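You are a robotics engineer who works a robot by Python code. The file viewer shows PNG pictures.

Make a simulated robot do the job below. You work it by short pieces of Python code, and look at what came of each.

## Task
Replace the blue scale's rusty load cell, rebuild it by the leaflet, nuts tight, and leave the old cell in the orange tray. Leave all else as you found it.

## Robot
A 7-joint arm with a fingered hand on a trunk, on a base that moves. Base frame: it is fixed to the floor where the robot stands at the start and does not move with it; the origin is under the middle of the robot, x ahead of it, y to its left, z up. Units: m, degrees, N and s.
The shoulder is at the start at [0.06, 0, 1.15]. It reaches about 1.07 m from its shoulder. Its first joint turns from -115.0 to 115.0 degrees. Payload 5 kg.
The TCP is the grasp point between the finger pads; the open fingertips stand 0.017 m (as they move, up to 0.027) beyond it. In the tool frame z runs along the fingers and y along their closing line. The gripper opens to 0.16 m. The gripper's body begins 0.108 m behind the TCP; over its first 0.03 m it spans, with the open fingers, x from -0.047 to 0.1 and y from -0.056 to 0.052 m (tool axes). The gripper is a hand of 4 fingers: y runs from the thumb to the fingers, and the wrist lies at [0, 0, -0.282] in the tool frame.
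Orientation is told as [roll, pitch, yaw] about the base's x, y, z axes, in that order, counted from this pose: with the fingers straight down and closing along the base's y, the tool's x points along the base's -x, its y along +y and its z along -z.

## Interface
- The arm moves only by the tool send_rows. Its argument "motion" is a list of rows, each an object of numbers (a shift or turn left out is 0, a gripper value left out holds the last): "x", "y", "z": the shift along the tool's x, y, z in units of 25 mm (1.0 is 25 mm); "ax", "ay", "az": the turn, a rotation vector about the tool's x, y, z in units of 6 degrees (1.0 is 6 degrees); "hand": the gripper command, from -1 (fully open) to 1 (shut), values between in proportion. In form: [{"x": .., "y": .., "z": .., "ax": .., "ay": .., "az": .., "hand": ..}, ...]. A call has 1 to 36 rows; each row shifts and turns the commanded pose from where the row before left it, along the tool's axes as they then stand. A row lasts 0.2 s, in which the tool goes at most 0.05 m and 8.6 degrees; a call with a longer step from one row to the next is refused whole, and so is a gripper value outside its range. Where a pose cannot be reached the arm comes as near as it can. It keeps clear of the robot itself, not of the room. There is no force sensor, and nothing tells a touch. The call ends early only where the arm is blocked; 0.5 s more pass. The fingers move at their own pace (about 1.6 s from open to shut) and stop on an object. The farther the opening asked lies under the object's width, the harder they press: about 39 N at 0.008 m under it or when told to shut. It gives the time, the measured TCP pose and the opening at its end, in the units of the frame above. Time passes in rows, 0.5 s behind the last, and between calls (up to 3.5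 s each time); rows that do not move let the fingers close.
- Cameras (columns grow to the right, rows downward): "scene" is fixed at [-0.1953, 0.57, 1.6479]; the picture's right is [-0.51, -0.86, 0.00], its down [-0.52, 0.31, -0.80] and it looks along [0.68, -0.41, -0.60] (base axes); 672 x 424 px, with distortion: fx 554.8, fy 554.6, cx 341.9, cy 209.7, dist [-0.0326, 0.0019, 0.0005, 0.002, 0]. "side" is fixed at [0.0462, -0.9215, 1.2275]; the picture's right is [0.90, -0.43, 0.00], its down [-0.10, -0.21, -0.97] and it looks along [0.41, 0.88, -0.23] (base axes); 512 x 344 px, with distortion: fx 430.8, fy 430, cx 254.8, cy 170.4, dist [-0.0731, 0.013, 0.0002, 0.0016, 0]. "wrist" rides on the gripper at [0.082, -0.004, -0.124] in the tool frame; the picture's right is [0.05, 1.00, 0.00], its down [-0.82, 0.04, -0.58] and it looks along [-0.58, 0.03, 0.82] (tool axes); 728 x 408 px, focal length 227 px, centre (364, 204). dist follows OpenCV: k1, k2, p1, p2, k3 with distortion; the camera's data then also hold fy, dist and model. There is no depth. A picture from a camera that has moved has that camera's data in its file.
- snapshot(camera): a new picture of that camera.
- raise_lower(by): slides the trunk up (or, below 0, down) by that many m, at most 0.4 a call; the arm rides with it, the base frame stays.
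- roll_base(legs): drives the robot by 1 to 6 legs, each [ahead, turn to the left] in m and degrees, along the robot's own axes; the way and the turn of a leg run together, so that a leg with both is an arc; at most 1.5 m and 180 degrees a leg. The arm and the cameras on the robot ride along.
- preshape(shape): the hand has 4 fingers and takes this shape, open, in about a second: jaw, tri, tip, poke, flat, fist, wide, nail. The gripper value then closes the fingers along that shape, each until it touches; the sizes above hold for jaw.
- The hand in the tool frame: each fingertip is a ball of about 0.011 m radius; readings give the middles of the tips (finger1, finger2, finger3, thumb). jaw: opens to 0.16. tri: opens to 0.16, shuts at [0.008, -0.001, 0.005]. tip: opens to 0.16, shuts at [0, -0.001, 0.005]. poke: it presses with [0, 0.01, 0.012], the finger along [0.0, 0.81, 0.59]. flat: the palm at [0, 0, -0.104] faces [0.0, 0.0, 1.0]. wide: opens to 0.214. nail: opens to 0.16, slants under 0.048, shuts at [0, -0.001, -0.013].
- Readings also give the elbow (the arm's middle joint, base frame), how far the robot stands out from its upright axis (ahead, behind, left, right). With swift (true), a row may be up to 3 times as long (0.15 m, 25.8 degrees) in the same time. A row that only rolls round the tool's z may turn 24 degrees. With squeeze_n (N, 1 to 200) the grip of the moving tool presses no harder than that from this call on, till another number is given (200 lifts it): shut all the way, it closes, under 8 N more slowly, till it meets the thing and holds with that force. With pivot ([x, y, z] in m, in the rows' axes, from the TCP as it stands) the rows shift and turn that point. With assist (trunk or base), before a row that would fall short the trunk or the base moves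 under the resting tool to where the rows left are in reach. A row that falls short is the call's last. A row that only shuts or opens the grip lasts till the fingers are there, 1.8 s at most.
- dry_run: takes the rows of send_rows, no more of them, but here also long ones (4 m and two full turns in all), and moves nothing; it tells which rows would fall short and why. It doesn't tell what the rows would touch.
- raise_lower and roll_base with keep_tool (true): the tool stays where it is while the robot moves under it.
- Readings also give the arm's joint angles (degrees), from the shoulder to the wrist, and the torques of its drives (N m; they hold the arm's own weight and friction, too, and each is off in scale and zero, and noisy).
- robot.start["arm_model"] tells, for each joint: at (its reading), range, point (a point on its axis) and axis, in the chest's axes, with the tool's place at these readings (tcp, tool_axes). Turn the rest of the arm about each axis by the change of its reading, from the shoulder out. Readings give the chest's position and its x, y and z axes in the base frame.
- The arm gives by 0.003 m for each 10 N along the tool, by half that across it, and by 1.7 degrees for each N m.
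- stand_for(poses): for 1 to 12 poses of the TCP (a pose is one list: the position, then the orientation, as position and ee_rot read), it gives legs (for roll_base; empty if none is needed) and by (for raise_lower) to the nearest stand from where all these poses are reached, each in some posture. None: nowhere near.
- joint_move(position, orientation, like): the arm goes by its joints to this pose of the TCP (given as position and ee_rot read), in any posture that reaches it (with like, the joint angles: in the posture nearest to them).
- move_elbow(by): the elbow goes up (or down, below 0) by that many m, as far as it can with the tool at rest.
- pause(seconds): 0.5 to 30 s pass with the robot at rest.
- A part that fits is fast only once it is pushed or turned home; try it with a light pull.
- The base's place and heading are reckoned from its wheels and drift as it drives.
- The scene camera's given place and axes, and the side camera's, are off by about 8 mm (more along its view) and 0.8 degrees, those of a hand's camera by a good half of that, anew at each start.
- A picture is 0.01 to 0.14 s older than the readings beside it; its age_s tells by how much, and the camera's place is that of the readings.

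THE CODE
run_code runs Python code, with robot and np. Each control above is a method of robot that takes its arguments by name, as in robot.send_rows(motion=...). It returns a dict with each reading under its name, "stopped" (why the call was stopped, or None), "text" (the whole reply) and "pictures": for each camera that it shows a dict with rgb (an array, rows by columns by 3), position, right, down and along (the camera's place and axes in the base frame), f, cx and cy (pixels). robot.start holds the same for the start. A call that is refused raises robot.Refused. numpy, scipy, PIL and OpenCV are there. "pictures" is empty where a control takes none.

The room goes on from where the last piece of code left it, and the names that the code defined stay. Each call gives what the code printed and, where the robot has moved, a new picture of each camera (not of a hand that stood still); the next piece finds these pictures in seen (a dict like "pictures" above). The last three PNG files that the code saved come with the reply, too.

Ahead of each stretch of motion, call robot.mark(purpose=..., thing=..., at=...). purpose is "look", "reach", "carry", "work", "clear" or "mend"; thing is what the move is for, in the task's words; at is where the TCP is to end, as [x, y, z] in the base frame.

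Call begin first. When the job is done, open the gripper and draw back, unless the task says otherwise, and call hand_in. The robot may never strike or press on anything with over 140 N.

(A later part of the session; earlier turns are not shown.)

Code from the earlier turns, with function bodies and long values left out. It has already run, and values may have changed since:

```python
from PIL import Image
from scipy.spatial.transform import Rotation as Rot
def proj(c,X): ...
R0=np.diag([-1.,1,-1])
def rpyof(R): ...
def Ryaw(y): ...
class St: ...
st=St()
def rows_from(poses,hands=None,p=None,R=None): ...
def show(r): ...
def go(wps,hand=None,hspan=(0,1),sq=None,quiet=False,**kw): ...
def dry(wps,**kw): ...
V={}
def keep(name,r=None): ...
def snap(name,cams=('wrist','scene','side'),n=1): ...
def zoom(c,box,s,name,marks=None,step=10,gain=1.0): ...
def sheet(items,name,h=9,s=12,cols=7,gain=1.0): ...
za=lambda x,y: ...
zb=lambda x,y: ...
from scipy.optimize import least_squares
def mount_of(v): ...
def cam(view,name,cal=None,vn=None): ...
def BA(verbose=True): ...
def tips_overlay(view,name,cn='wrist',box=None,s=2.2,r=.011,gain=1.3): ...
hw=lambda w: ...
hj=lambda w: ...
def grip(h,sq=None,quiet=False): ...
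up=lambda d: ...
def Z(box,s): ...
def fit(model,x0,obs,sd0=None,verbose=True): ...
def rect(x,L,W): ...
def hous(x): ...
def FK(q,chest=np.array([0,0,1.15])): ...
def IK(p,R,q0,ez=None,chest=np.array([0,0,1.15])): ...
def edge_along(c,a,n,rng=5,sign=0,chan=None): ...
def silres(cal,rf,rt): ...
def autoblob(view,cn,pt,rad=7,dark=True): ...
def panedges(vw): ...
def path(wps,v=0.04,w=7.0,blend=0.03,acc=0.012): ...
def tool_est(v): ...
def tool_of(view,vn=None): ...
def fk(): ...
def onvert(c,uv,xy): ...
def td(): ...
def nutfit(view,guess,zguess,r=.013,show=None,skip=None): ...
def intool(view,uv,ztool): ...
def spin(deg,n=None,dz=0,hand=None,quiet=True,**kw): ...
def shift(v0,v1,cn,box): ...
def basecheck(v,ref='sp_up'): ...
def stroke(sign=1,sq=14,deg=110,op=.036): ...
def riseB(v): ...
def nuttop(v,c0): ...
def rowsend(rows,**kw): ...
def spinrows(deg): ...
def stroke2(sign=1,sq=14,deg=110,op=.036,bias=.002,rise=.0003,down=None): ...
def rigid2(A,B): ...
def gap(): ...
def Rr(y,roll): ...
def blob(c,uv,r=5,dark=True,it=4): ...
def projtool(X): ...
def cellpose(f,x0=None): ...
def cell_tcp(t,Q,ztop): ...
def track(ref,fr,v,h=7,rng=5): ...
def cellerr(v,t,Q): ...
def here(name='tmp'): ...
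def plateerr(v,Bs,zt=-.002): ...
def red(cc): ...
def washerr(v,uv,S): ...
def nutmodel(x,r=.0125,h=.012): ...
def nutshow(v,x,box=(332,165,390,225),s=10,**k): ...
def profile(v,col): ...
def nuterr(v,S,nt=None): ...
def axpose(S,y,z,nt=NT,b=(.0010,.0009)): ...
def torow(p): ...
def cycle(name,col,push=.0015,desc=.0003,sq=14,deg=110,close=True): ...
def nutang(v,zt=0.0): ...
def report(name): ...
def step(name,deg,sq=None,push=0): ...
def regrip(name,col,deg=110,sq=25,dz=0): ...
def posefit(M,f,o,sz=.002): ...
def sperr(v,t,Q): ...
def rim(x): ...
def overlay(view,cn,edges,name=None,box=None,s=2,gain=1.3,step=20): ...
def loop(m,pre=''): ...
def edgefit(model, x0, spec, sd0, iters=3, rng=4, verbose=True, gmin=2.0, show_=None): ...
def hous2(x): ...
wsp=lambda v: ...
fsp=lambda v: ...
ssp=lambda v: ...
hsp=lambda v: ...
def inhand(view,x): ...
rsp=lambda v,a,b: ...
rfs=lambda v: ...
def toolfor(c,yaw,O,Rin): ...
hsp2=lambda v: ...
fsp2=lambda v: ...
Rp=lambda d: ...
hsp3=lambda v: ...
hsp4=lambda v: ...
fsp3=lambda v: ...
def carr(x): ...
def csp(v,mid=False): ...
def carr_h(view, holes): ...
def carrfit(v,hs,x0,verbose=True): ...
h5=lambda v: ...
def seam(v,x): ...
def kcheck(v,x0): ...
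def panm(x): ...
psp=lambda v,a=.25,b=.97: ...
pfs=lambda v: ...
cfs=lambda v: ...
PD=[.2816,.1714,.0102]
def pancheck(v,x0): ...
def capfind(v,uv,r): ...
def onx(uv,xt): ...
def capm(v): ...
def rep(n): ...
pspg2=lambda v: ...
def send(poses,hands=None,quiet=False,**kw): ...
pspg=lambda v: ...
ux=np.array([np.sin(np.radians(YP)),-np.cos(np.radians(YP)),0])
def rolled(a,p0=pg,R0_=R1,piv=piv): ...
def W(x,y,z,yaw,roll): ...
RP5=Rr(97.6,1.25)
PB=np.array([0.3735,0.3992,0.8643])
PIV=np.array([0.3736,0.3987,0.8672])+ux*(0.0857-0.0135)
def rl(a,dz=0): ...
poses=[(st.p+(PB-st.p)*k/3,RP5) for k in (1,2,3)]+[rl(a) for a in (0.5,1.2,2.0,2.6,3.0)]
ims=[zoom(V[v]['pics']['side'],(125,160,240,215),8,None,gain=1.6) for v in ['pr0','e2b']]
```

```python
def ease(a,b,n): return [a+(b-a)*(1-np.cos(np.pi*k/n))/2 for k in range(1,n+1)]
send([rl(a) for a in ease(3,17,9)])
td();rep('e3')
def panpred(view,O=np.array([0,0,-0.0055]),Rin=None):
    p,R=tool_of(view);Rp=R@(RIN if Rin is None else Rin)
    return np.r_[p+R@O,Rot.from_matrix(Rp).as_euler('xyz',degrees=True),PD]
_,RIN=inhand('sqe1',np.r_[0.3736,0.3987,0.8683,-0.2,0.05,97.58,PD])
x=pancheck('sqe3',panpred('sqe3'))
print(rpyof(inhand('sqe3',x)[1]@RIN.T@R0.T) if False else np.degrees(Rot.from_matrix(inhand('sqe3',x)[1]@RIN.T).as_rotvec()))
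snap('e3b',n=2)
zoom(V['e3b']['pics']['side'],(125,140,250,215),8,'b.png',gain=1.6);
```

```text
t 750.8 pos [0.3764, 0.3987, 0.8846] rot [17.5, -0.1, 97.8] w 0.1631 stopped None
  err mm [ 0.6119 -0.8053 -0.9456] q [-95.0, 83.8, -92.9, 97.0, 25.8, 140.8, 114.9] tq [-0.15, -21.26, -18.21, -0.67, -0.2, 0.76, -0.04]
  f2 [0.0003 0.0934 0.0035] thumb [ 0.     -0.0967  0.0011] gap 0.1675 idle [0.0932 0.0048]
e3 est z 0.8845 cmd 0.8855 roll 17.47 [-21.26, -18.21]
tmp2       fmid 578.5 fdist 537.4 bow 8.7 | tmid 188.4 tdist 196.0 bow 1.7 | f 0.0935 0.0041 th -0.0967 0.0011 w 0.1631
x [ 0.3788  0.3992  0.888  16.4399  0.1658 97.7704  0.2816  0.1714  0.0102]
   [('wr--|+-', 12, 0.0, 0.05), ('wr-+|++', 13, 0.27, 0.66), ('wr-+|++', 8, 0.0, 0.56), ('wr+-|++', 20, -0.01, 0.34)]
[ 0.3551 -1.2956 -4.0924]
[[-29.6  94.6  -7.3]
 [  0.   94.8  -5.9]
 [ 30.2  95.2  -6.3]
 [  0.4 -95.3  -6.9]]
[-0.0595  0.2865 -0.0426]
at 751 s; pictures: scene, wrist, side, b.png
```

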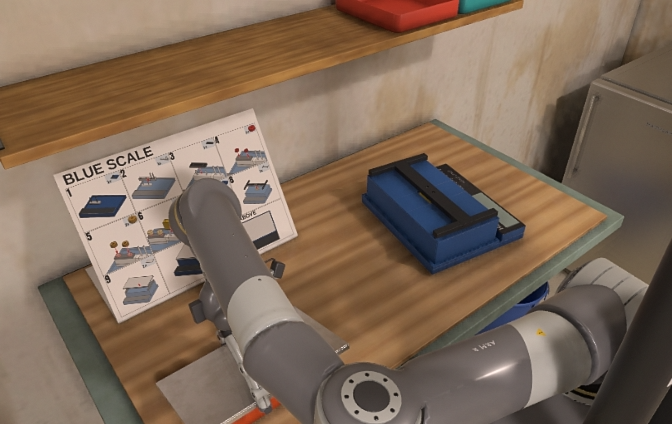

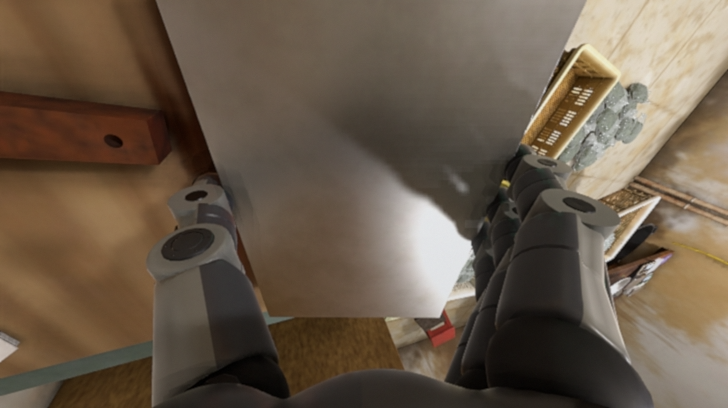

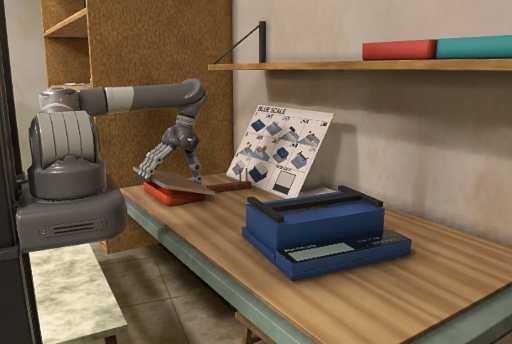

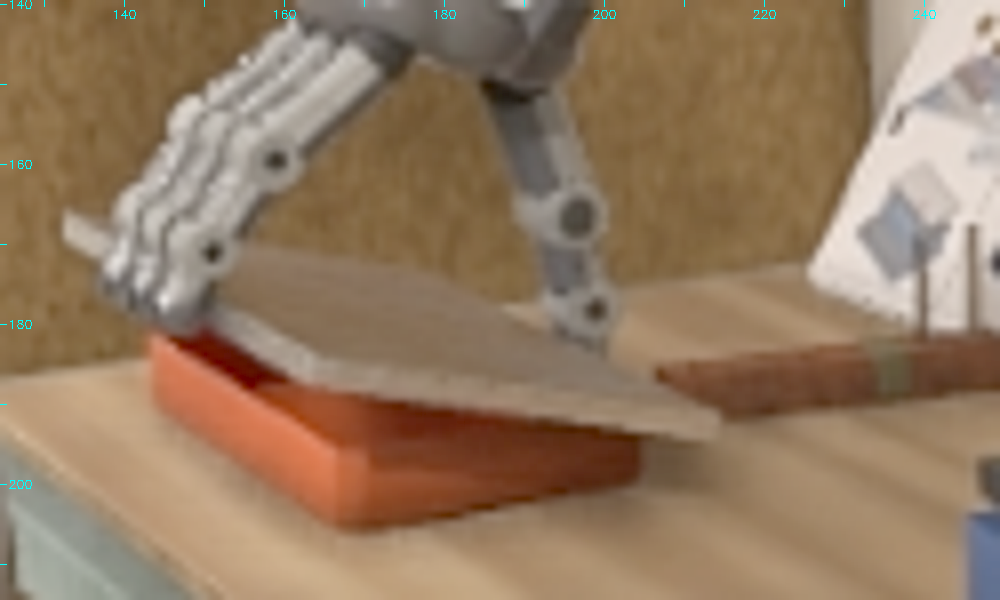

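```python
def panedges(v,ref=None):
    c=V[v]['pics']['wrist'];out=[]
    for a,b in [((158,5),(214,165)),((256,280),(268,312)),((585,5),(530,128)),((462,272),(445,308)),((280,318),(430,318))]:
        a=np.array(a,float);b=np.array(b,float);d=(b-a)/np.linalg.norm(b-a);n=np.array([-d[1],d[0]])
        if abs(n[0])>abs(n[1]): n*=np.sign(n[0])
        else: n*=np.sign(n[1])
        e=[]
        for t in np.linspace(0,1,12):
            q=a+(b-a)*t;p_,g=edge_along(c,q,n,rng=3.5)
            e.append((p_-q)@n if g>1 else np.nan)
        e=np.array(e);out.append((np.nanmedian(e[:6]),np.nanmedian(e[6:])))
    print(f'{v:7s}',' | '.join('%5.2f %5.2f'%o for o in out));return np.array(out)
for v in ['pr0','sqe1','e2b','e3b']: panedges(v)
ims=[np.hstack([zoom(V[v]['pics']['wrist'],(140,140,290,330),3.5,None,gain=1.7,step=20),zoom(V[v]['pics']['wrist'],(430,130,630,320),3.5,None,gain=1.9,step=20)]) for v in ['e2b','e3b']]
Image.fromarray(np.vstack(ims)).save('a.png')
```

```text
pr0      1.87  1.78 |  0.49  0.17 |  1.77  0.78 | -0.24 -0.20 | -0.70 -0.46
sqe1    -0.46 -0.23 | -0.80 -1.03 |  1.79  0.76 |  0.03  0.16 |  0.71  0.93
e2b     -0.31 -0.01 | -0.17 -0.40 | -0.47 -1.56 | -1.24 -1.13 | -0.36 -0.20
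e3b     -0.65 -0.03 | -0.18 -0.44 | -1.07 -0.33 | -1.78 -1.69 | -1.06 -0.81
at 751 s; pictures: a.png
```

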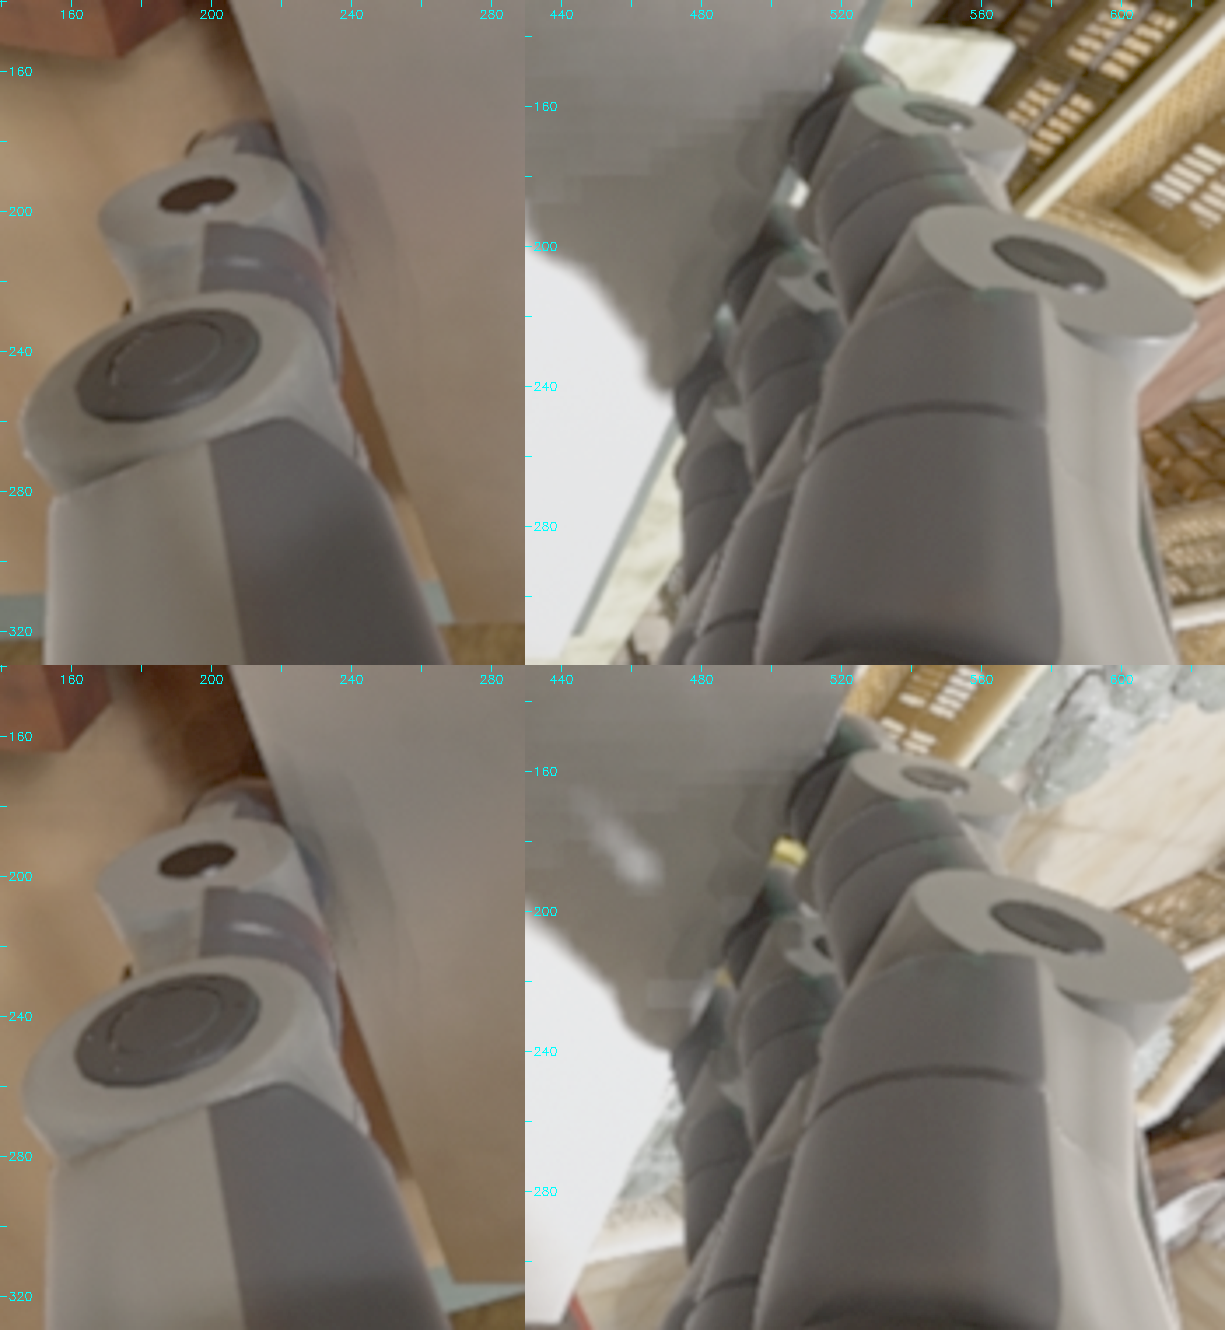

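```python
send([rl(a) for a in ease(17,34,7)])
snap('e4b',n=2)
td();p,R=tool_of('e4b');print(p,rpyof(R),'thumb',p+R@V['e4b']['tips'][3])
for v in ['sqe1','e2b','e3b','e4b']: panedges(v)
zoom(V['e4b']['pics']['side'],(125,130,250,215),8,'b.png',gain=1.6);
```

```text
t 752.5 pos [0.3845, 0.3988, 0.9034] rot [34.6, 0.1, 98.0] w 0.1607 stopped None
  err mm [ 0.3668 -1.8188 -1.788 ] q [-79.8, 69.3, -71.5, 81.4, 7.5, 143.4, 120.1] tq [0.53, -22.98, -15.34, -3.33, 0.07, 1.1, -0.04]
  f2 [0.     0.0926 0.0054] thumb [ 0.     -0.0981  0.0013] gap 0.1681 idle [0.0932 0.0048]
[0.3844 0.3993 0.9039] [34.5932  0.0682 98.0015] thumb [0.4637 0.4104 0.8471]
sqe1    -0.46 -0.23 | -0.80 -1.03 |  1.79  0.76 |  0.03  0.16 |  0.71  0.93
e2b     -0.31 -0.01 | -0.17 -0.40 | -0.47 -1.56 | -1.24 -1.13 | -0.36 -0.20
e3b     -0.65 -0.03 | -0.18 -0.44 | -1.07 -0.33 | -1.78 -1.69 | -1.06 -0.81
e4b      0.00  0.25 | -0.77 -0.94 |  0.42  2.33 | -1.32 -1.18 | -0.79 -0.61
at 753 s; pictures: scene, wrist, side, b.png
```

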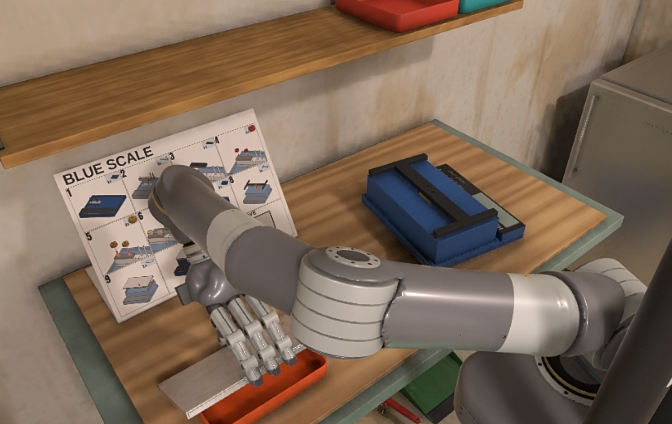

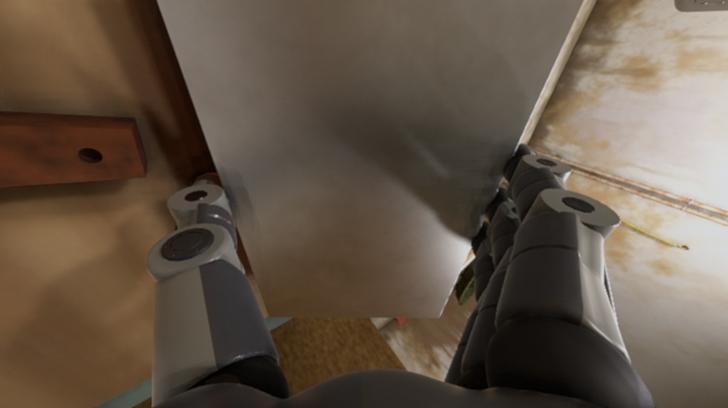

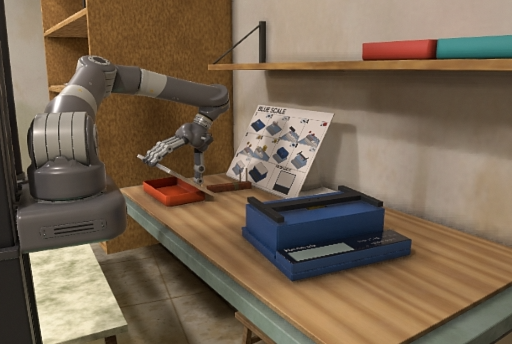

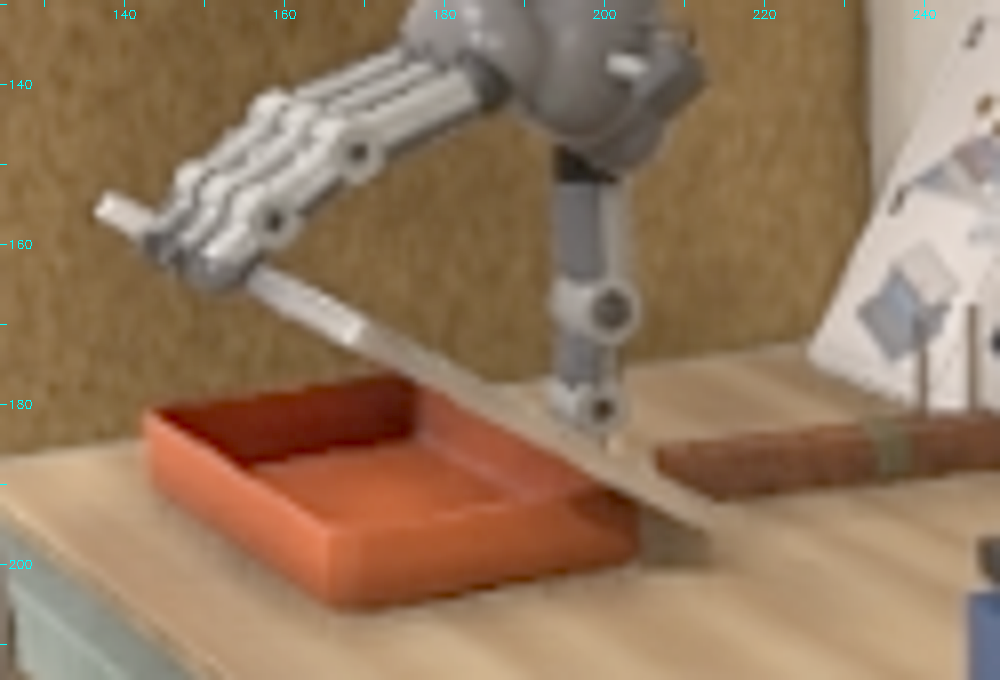

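```python
ks=ease(0,1,6)
send([rl(34+7*k,0.009*k) for k in ks])
snap('e5b',n=2)
td();p,R=tool_of('e5b');print(p,rpyof(R),'thumb',p+R@V['e5b']['tips'][3])
for v in ['e4b','e5b']: panedges(v)
zoom(V['e5b']['pics']['side'],(125,130,250,215),8,'b.png',gain=1.6);
```

```text
t 754.2 pos [0.3906, 0.4016, 0.9282] rot [39.9, -0.3, 97.8] w 0.127 stopped None
  err mm [1.4234 0.3083 6.7996] q [-71.1, 62.3, -58.0, 74.8, -1.4, 143.4, 126.6] tq [1.77, -13.78, -8.01, -1.69, 0.16, -2.26, 0.05]
  f2 [-0.0001  0.0715  0.0089] thumb [-0.0005 -0.0531  0.0083] gap 0.1020 idle [0.0715 0.0076]
[0.3908 0.4011 0.9286] [39.991  -0.3297 97.7563] thumb [0.4258 0.4066 0.8882]
e4b      0.00  0.25 | -0.77 -0.94 |  0.42  2.33 | -1.32 -1.18 | -0.79 -0.61
e5b      0.35 -0.25 |  2.37  0.69 |  1.24  0.22 | -2.65 -0.34 |  0.94 -0.31
at 755 s; pictures: scene, wrist, side, b.png
```

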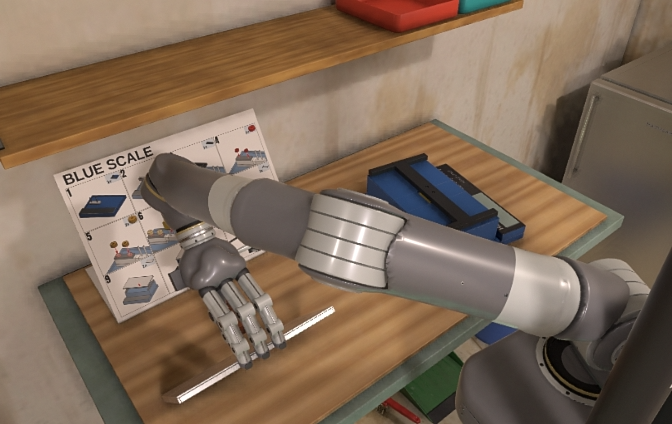

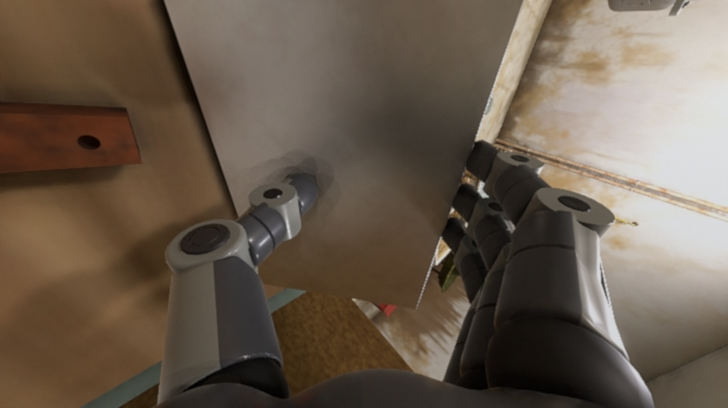

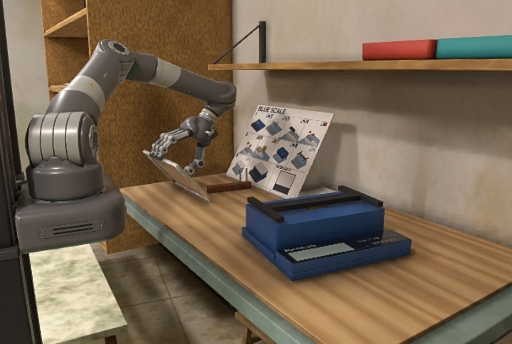

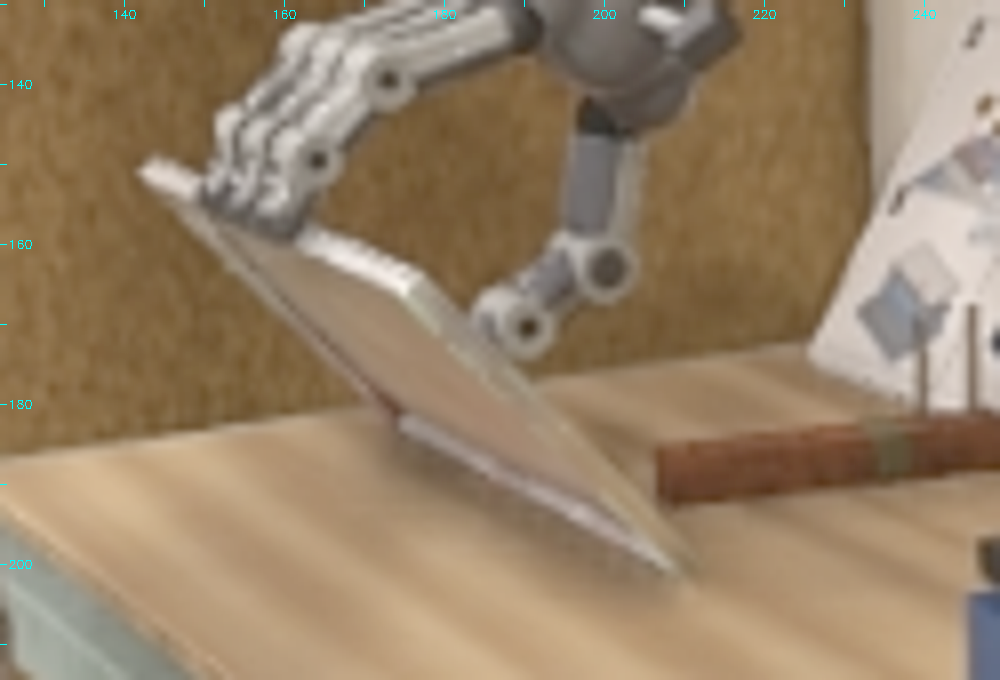

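```python
print(st.last['text'])
snap('m0',n=3)
for c in ['wrist','scene','side']:
    im=V['m0']['pics'][c]['rgb']
    zoom(V['m0']['pics'][c],(0,0,im.shape[1],im.shape[0]),2.4 if c!='wrist' else 2,f'm0_{c}.png',gain=1.4,step=50)
```

```text
clock: 754.2
position: [0.3906, 0.4016, 0.9282]
ee_rot: [39.9, -0.3, 97.8]
gripper_width: 0.127
shape: wide
fingertips: [[0.0299, 0.0715, 0.0076], [-0.0001, 0.0715, 0.0089], [-0.0302, 0.0721, 0.0078], [-0.0005, -0.0531, 0.0083]]
joint angles: [-71.1, 62.3, -58.0, 74.8, -1.4, 143.4, 126.6]
joint torques: [1.77, -13.78, -8.01, -1.69, 0.16, -2.26, 0.05]
elbow: [0.2062, 0.324, 1.251]
joints allow a turn about the tool's z of: [60.0, -360.0]
trunk travel left (down, up): [-0.699, 0.291]
robot x, y, heading: [0.0043, -0.0, -0.1]
stands out: [0.635, 0.302, 0.493, 0.345]
chest position: [-0.0013, -0.0016, 1.0905]
chest axes: [[1.0, 0.0002, 0.0012], [-0.0002, 1.0, 0.0008], [-0.0012, -0.0008, 1.0]]
at 755 s; pictures: m0_wrist.png, m0_scene.png, m0_side.png
```

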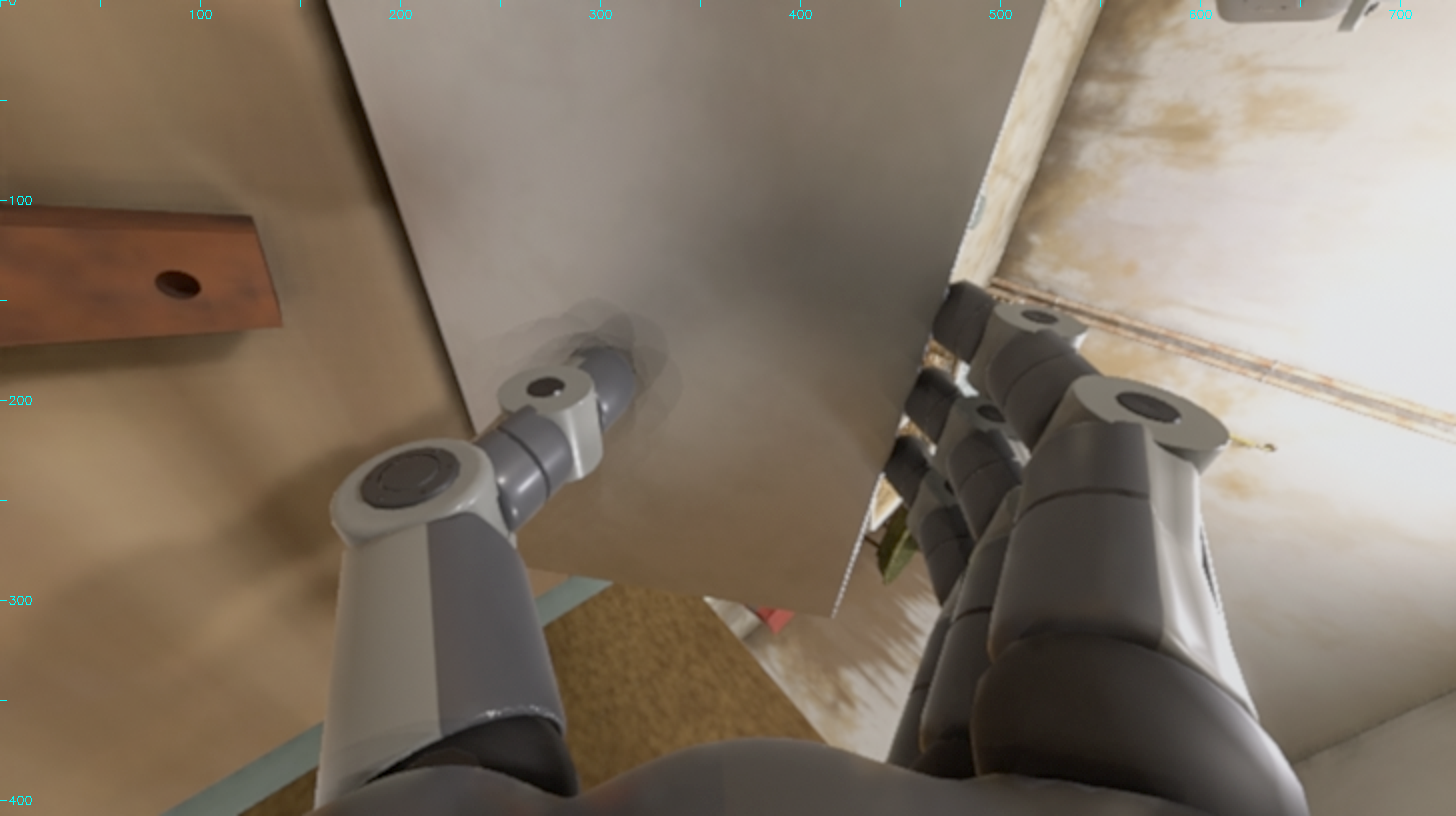

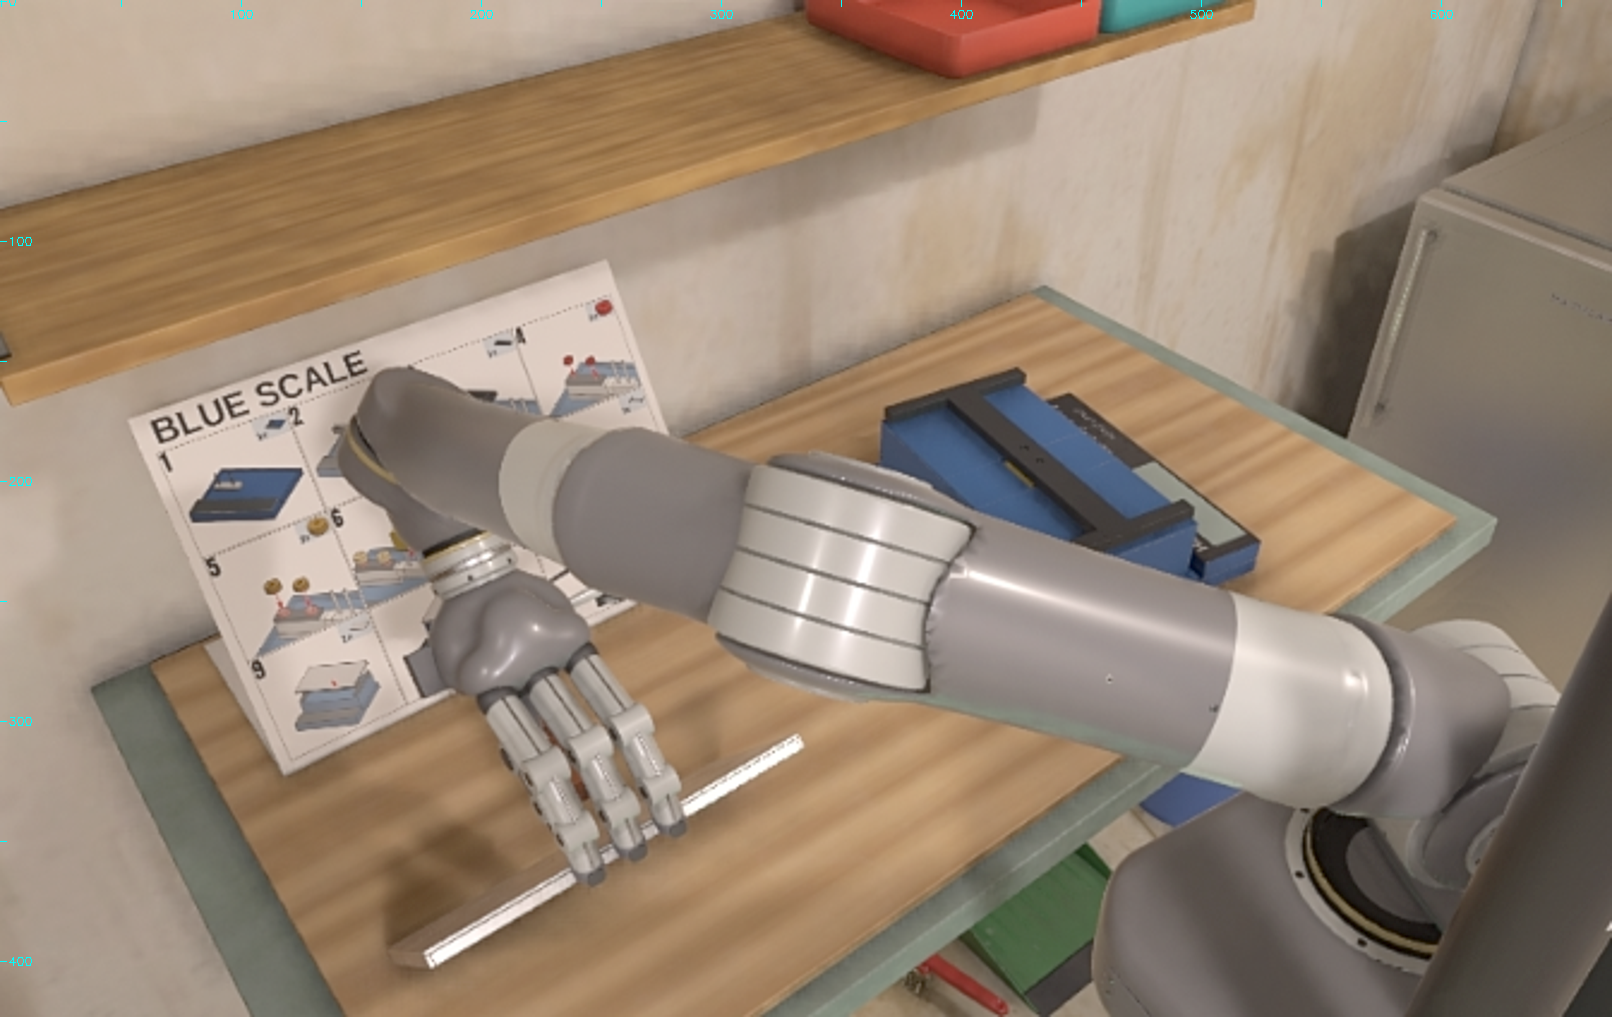

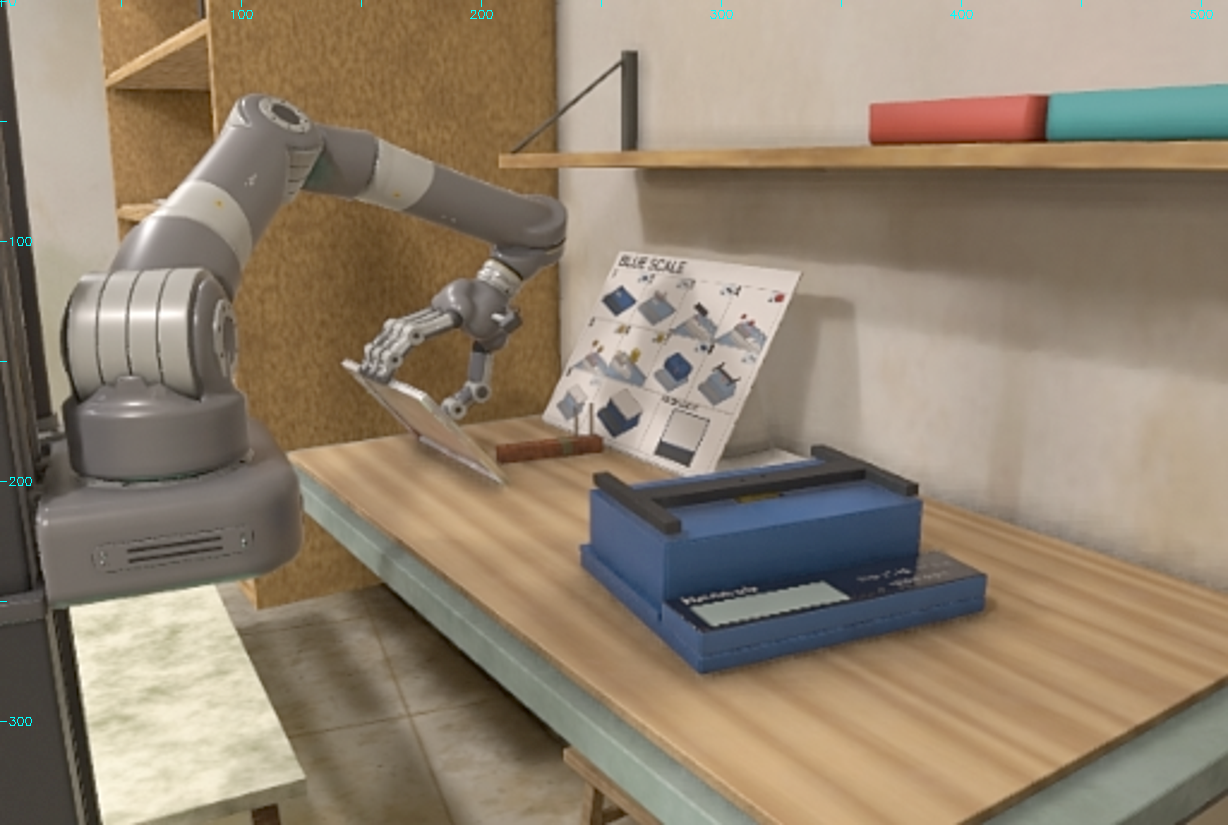

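```python
p,R=tool_of('m0');print(p,rpyof(R));print((p+V['m0']['tips']@R.T).round(4))
al=52
low=np.array([0.455,0.410,0.838])
dirn=-ux*np.cos(np.radians(al))+np.array([0,0,np.sin(np.radians(al))])
x0=np.r_[low+dirn*0.0857,al,0,97.6,PD]
def edges_of(m): 
    return [(m[a],m[b]) for a,b in [('--','+-'),('+-','++'),('++','-+'),('-+','--'),('b--','b+-'),('b+-','b++'),('b++','b-+'),('b-+','b--')]]
m=panm(x0)
for k in m: print(k,m[k].round(3),[proj(cam('m0',c),m[k])[0].round(1) for c in ('wrist','scene','side')])
overlay('m0','side',edges_of(m),'a.png',(130,120,240,215),9)
overlay('m0','scene',edges_of(m),'b.png',(140,270,360,420),5)
overlay('m0','wrist',edges_of(m),'c.png',None,1.8);
```

```text
[0.3908 0.4011 0.9286] [39.991  -0.3297 97.7563]
[[0.3358 0.3632 0.9686]
 [0.3309 0.3929 0.9678]
 [0.3271 0.4227 0.9692]
 [0.4258 0.4066 0.8882]]
-- [0.474 0.27  0.838] [array([ 108.3, -152.7]), array([296.8, 316.2]), array([214.1, 200.1])]
-+ [0.369 0.256 0.973] [array([ 599.9, -177.3]), array([329. , 299.1]), array([180.4, 161.2])]
+- [0.436 0.55  0.838] [array([258.7, 286.6]), array([160.4, 393.7]), array([177.7, 181.1])]
++ [0.332 0.536 0.973] [array([415.1, 322.8]), array([172.3, 388.4]), array([147.4, 147.2])]
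b-- [0.466 0.269 0.832] [array([ 135. , -135.5]), array([299.3, 320.9]), array([211.8, 202.5])]
b-+ [0.361 0.255 0.967] [array([ 579.9, -152.2]), array([332. , 304.5]), array([177.9, 163.6])]
b+- [0.428 0.549 0.832] [array([263.8, 279. ]), array([163.1, 399.1]), array([175.7, 183.1])]
b++ [0.324 0.535 0.967] [array([415.3, 313.2]), array([175.6, 394.8]), array([145.3, 149.3])]
at 755 s; pictures: a.png, b.png, c.png
```

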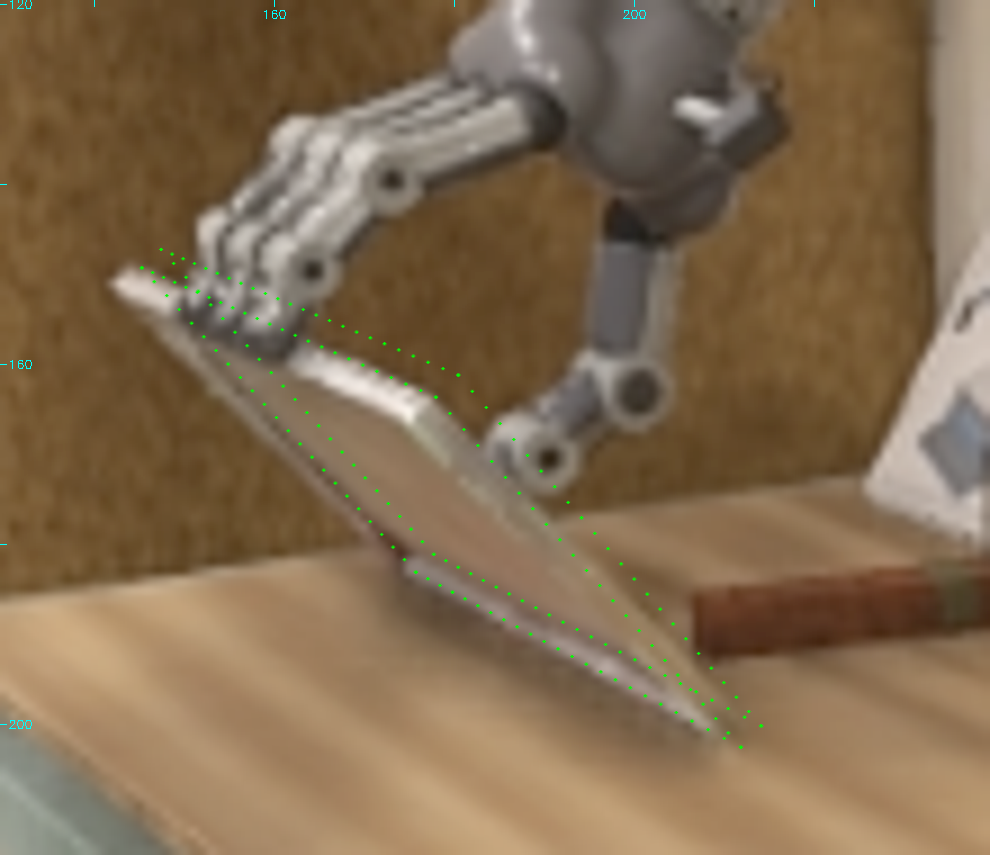

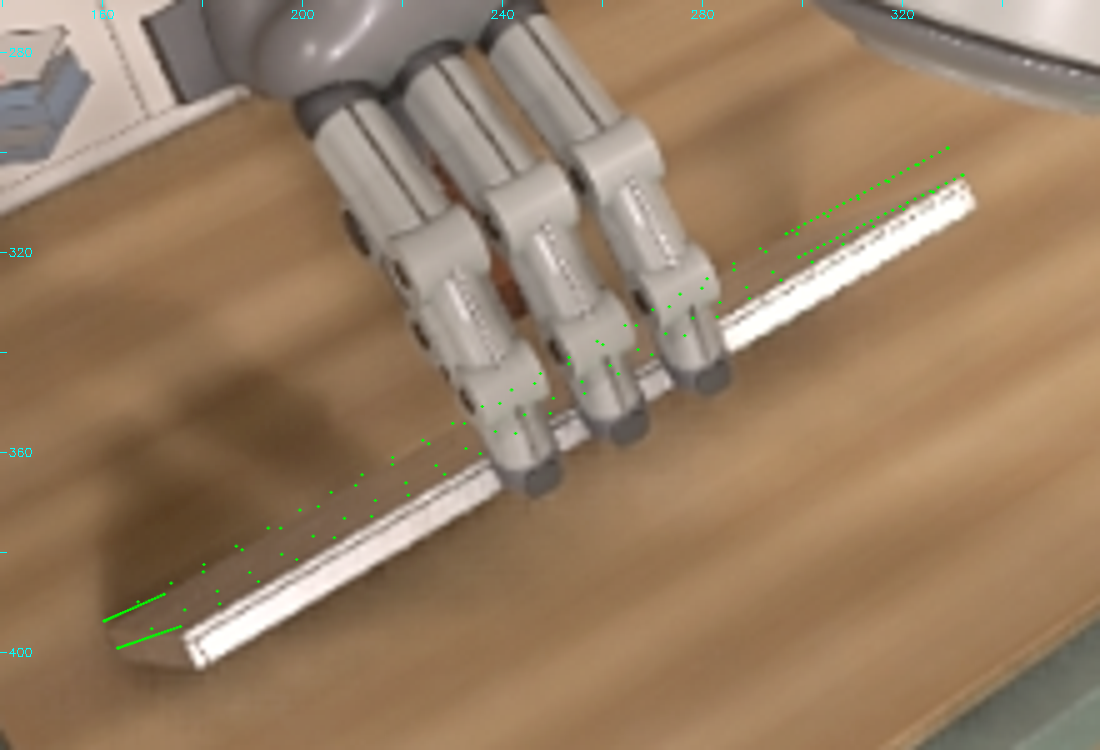

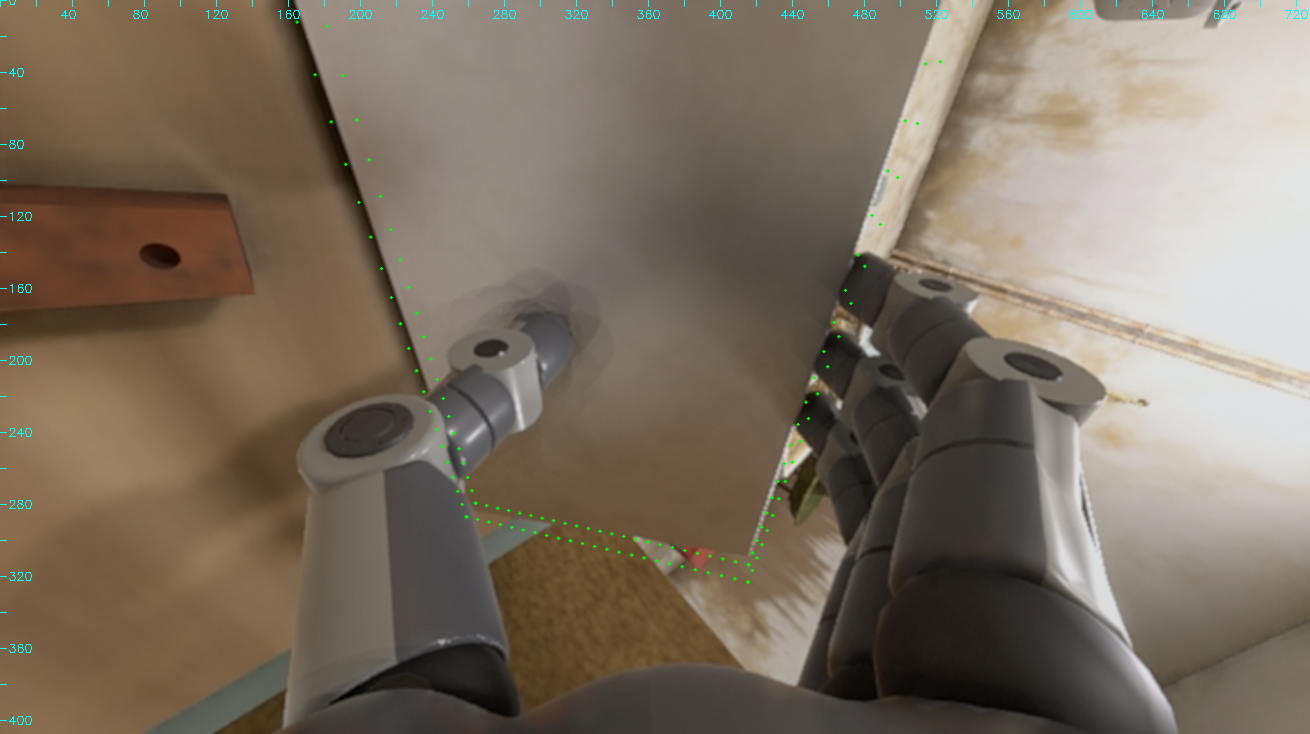

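```python
pts=[('side','++',(144.6,149.0)),('side','b++',(142.0,151.0)),('side','-+',(177.3,164.0)),('side','b-+',(175.0,166.5)),('scene','-+',(332.3,305.3)),('scene','b-+',(334.6,310.3)),('scene','++',(175.7,396.5)),('scene','b++',(179.0,403.0)),('wrist','++',(415.5,308.5))]
def res(x):
    m=panm(np.r_[x,PD]);r=[proj(cam('m0',c),m[k])[0]-np.array(uv) for c,k,uv in pts]
    return np.r_[np.ravel(r),(m['b--'][2]-0.832)*500,(m['b+-'][2]-0.832)*500]
s=least_squares(res,x0[:6],x_scale='jac');print(s.x,s.fun.round(1))
xs=np.r_[s.x,PD]
sp=[('m0','wrist','--','+-',.15,.55,15),('m0','wrist','-+','++',.15,.42,15),('m0','wrist','+-','++',.1,.95,20),('m0','scene','b-+','b++',.03,.27,10),('m0','scene','b-+','b++',.66,.97,10),('m0','scene','-+','++',.03,.27,10),('m0','scene','-+','++',.66,.97,10),('m0','side','--','-+',.1,.9,12),('m0','side','b+-','b++',.1,.9,12)]
XM=edgefit(panm,xs,sp,[.005,.005,.005,2,2,2,1e-5,1e-5,1e-5],iters=4,rng=3,gmin=1.)
m=panm(XM)
for k in m: print(k,m[k].round(4))
Rp_=Rot.from_euler('xyz',XM[3:6],degrees=True).as_matrix();print(((p+V['m0']['tips']@R.T-XM[:3])@Rp_*1000).round(1))
overlay('m0','side',edges_of(m),'a.png',(130,120,240,215),9)
overlay('m0','scene',edges_of(m),'b.png',(140,270,360,420),5)
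zoom(V['m0']['pics']['wrist'],(420,120,640,330),5,'c.png',gain=2.0,step=20);
```

```text
[ 0.3978  0.4028  0.9021 47.5988  0.2188 98.0128] [-0.1  0.9  0.5  1.1  0.3 -0.1  0.3  0.1 -0.1 -0.1  0.4  0.4  0.8  0.6  0.8  0.5  0.1  1.8  0.2 -0.3]
x [ 0.3974  0.4005  0.9003 49.0362  0.0519 98.0062  0.2816  0.1714  0.0102]
   [('wr--|+-', 14, 0.01, 0.07), ('wr-+|++', 15, -0.12, 0.47), ('wr+-|++', 20, 0.01, 0.76), ('scb-+|b++', 10, 0.27, 0.11), ('scb-+|b++', 10, 0.03, 0.08), ('sc-+|++', 10, -0.16, 0.07), ('sc-+|++', 10, -0.31, 0.1), ('si--|-+', 12, -0.05, 0.64), ('sib+-|b++', 12, 0.39, 0.59)]
-- [0.4727 0.2688 0.8357]
-+ [0.3614 0.2533 0.9652]
+- [0.4335 0.5477 0.8355]
++ [0.3222 0.5322 0.9649]
b-- [0.4651 0.2678 0.829 ]
b-+ [0.3538 0.2522 0.9585]
b+- [0.4258 0.5466 0.8288]
b++ [0.3145 0.5311 0.9582]
[[-28.4  95.   -5.3]
 [  1.6  94.8  -6.3]
 [ 31.7  95.7  -5.1]
 [  2.1 -28.1  13.9]]
at 755 s; pictures: a.png, b.png, c.png
```

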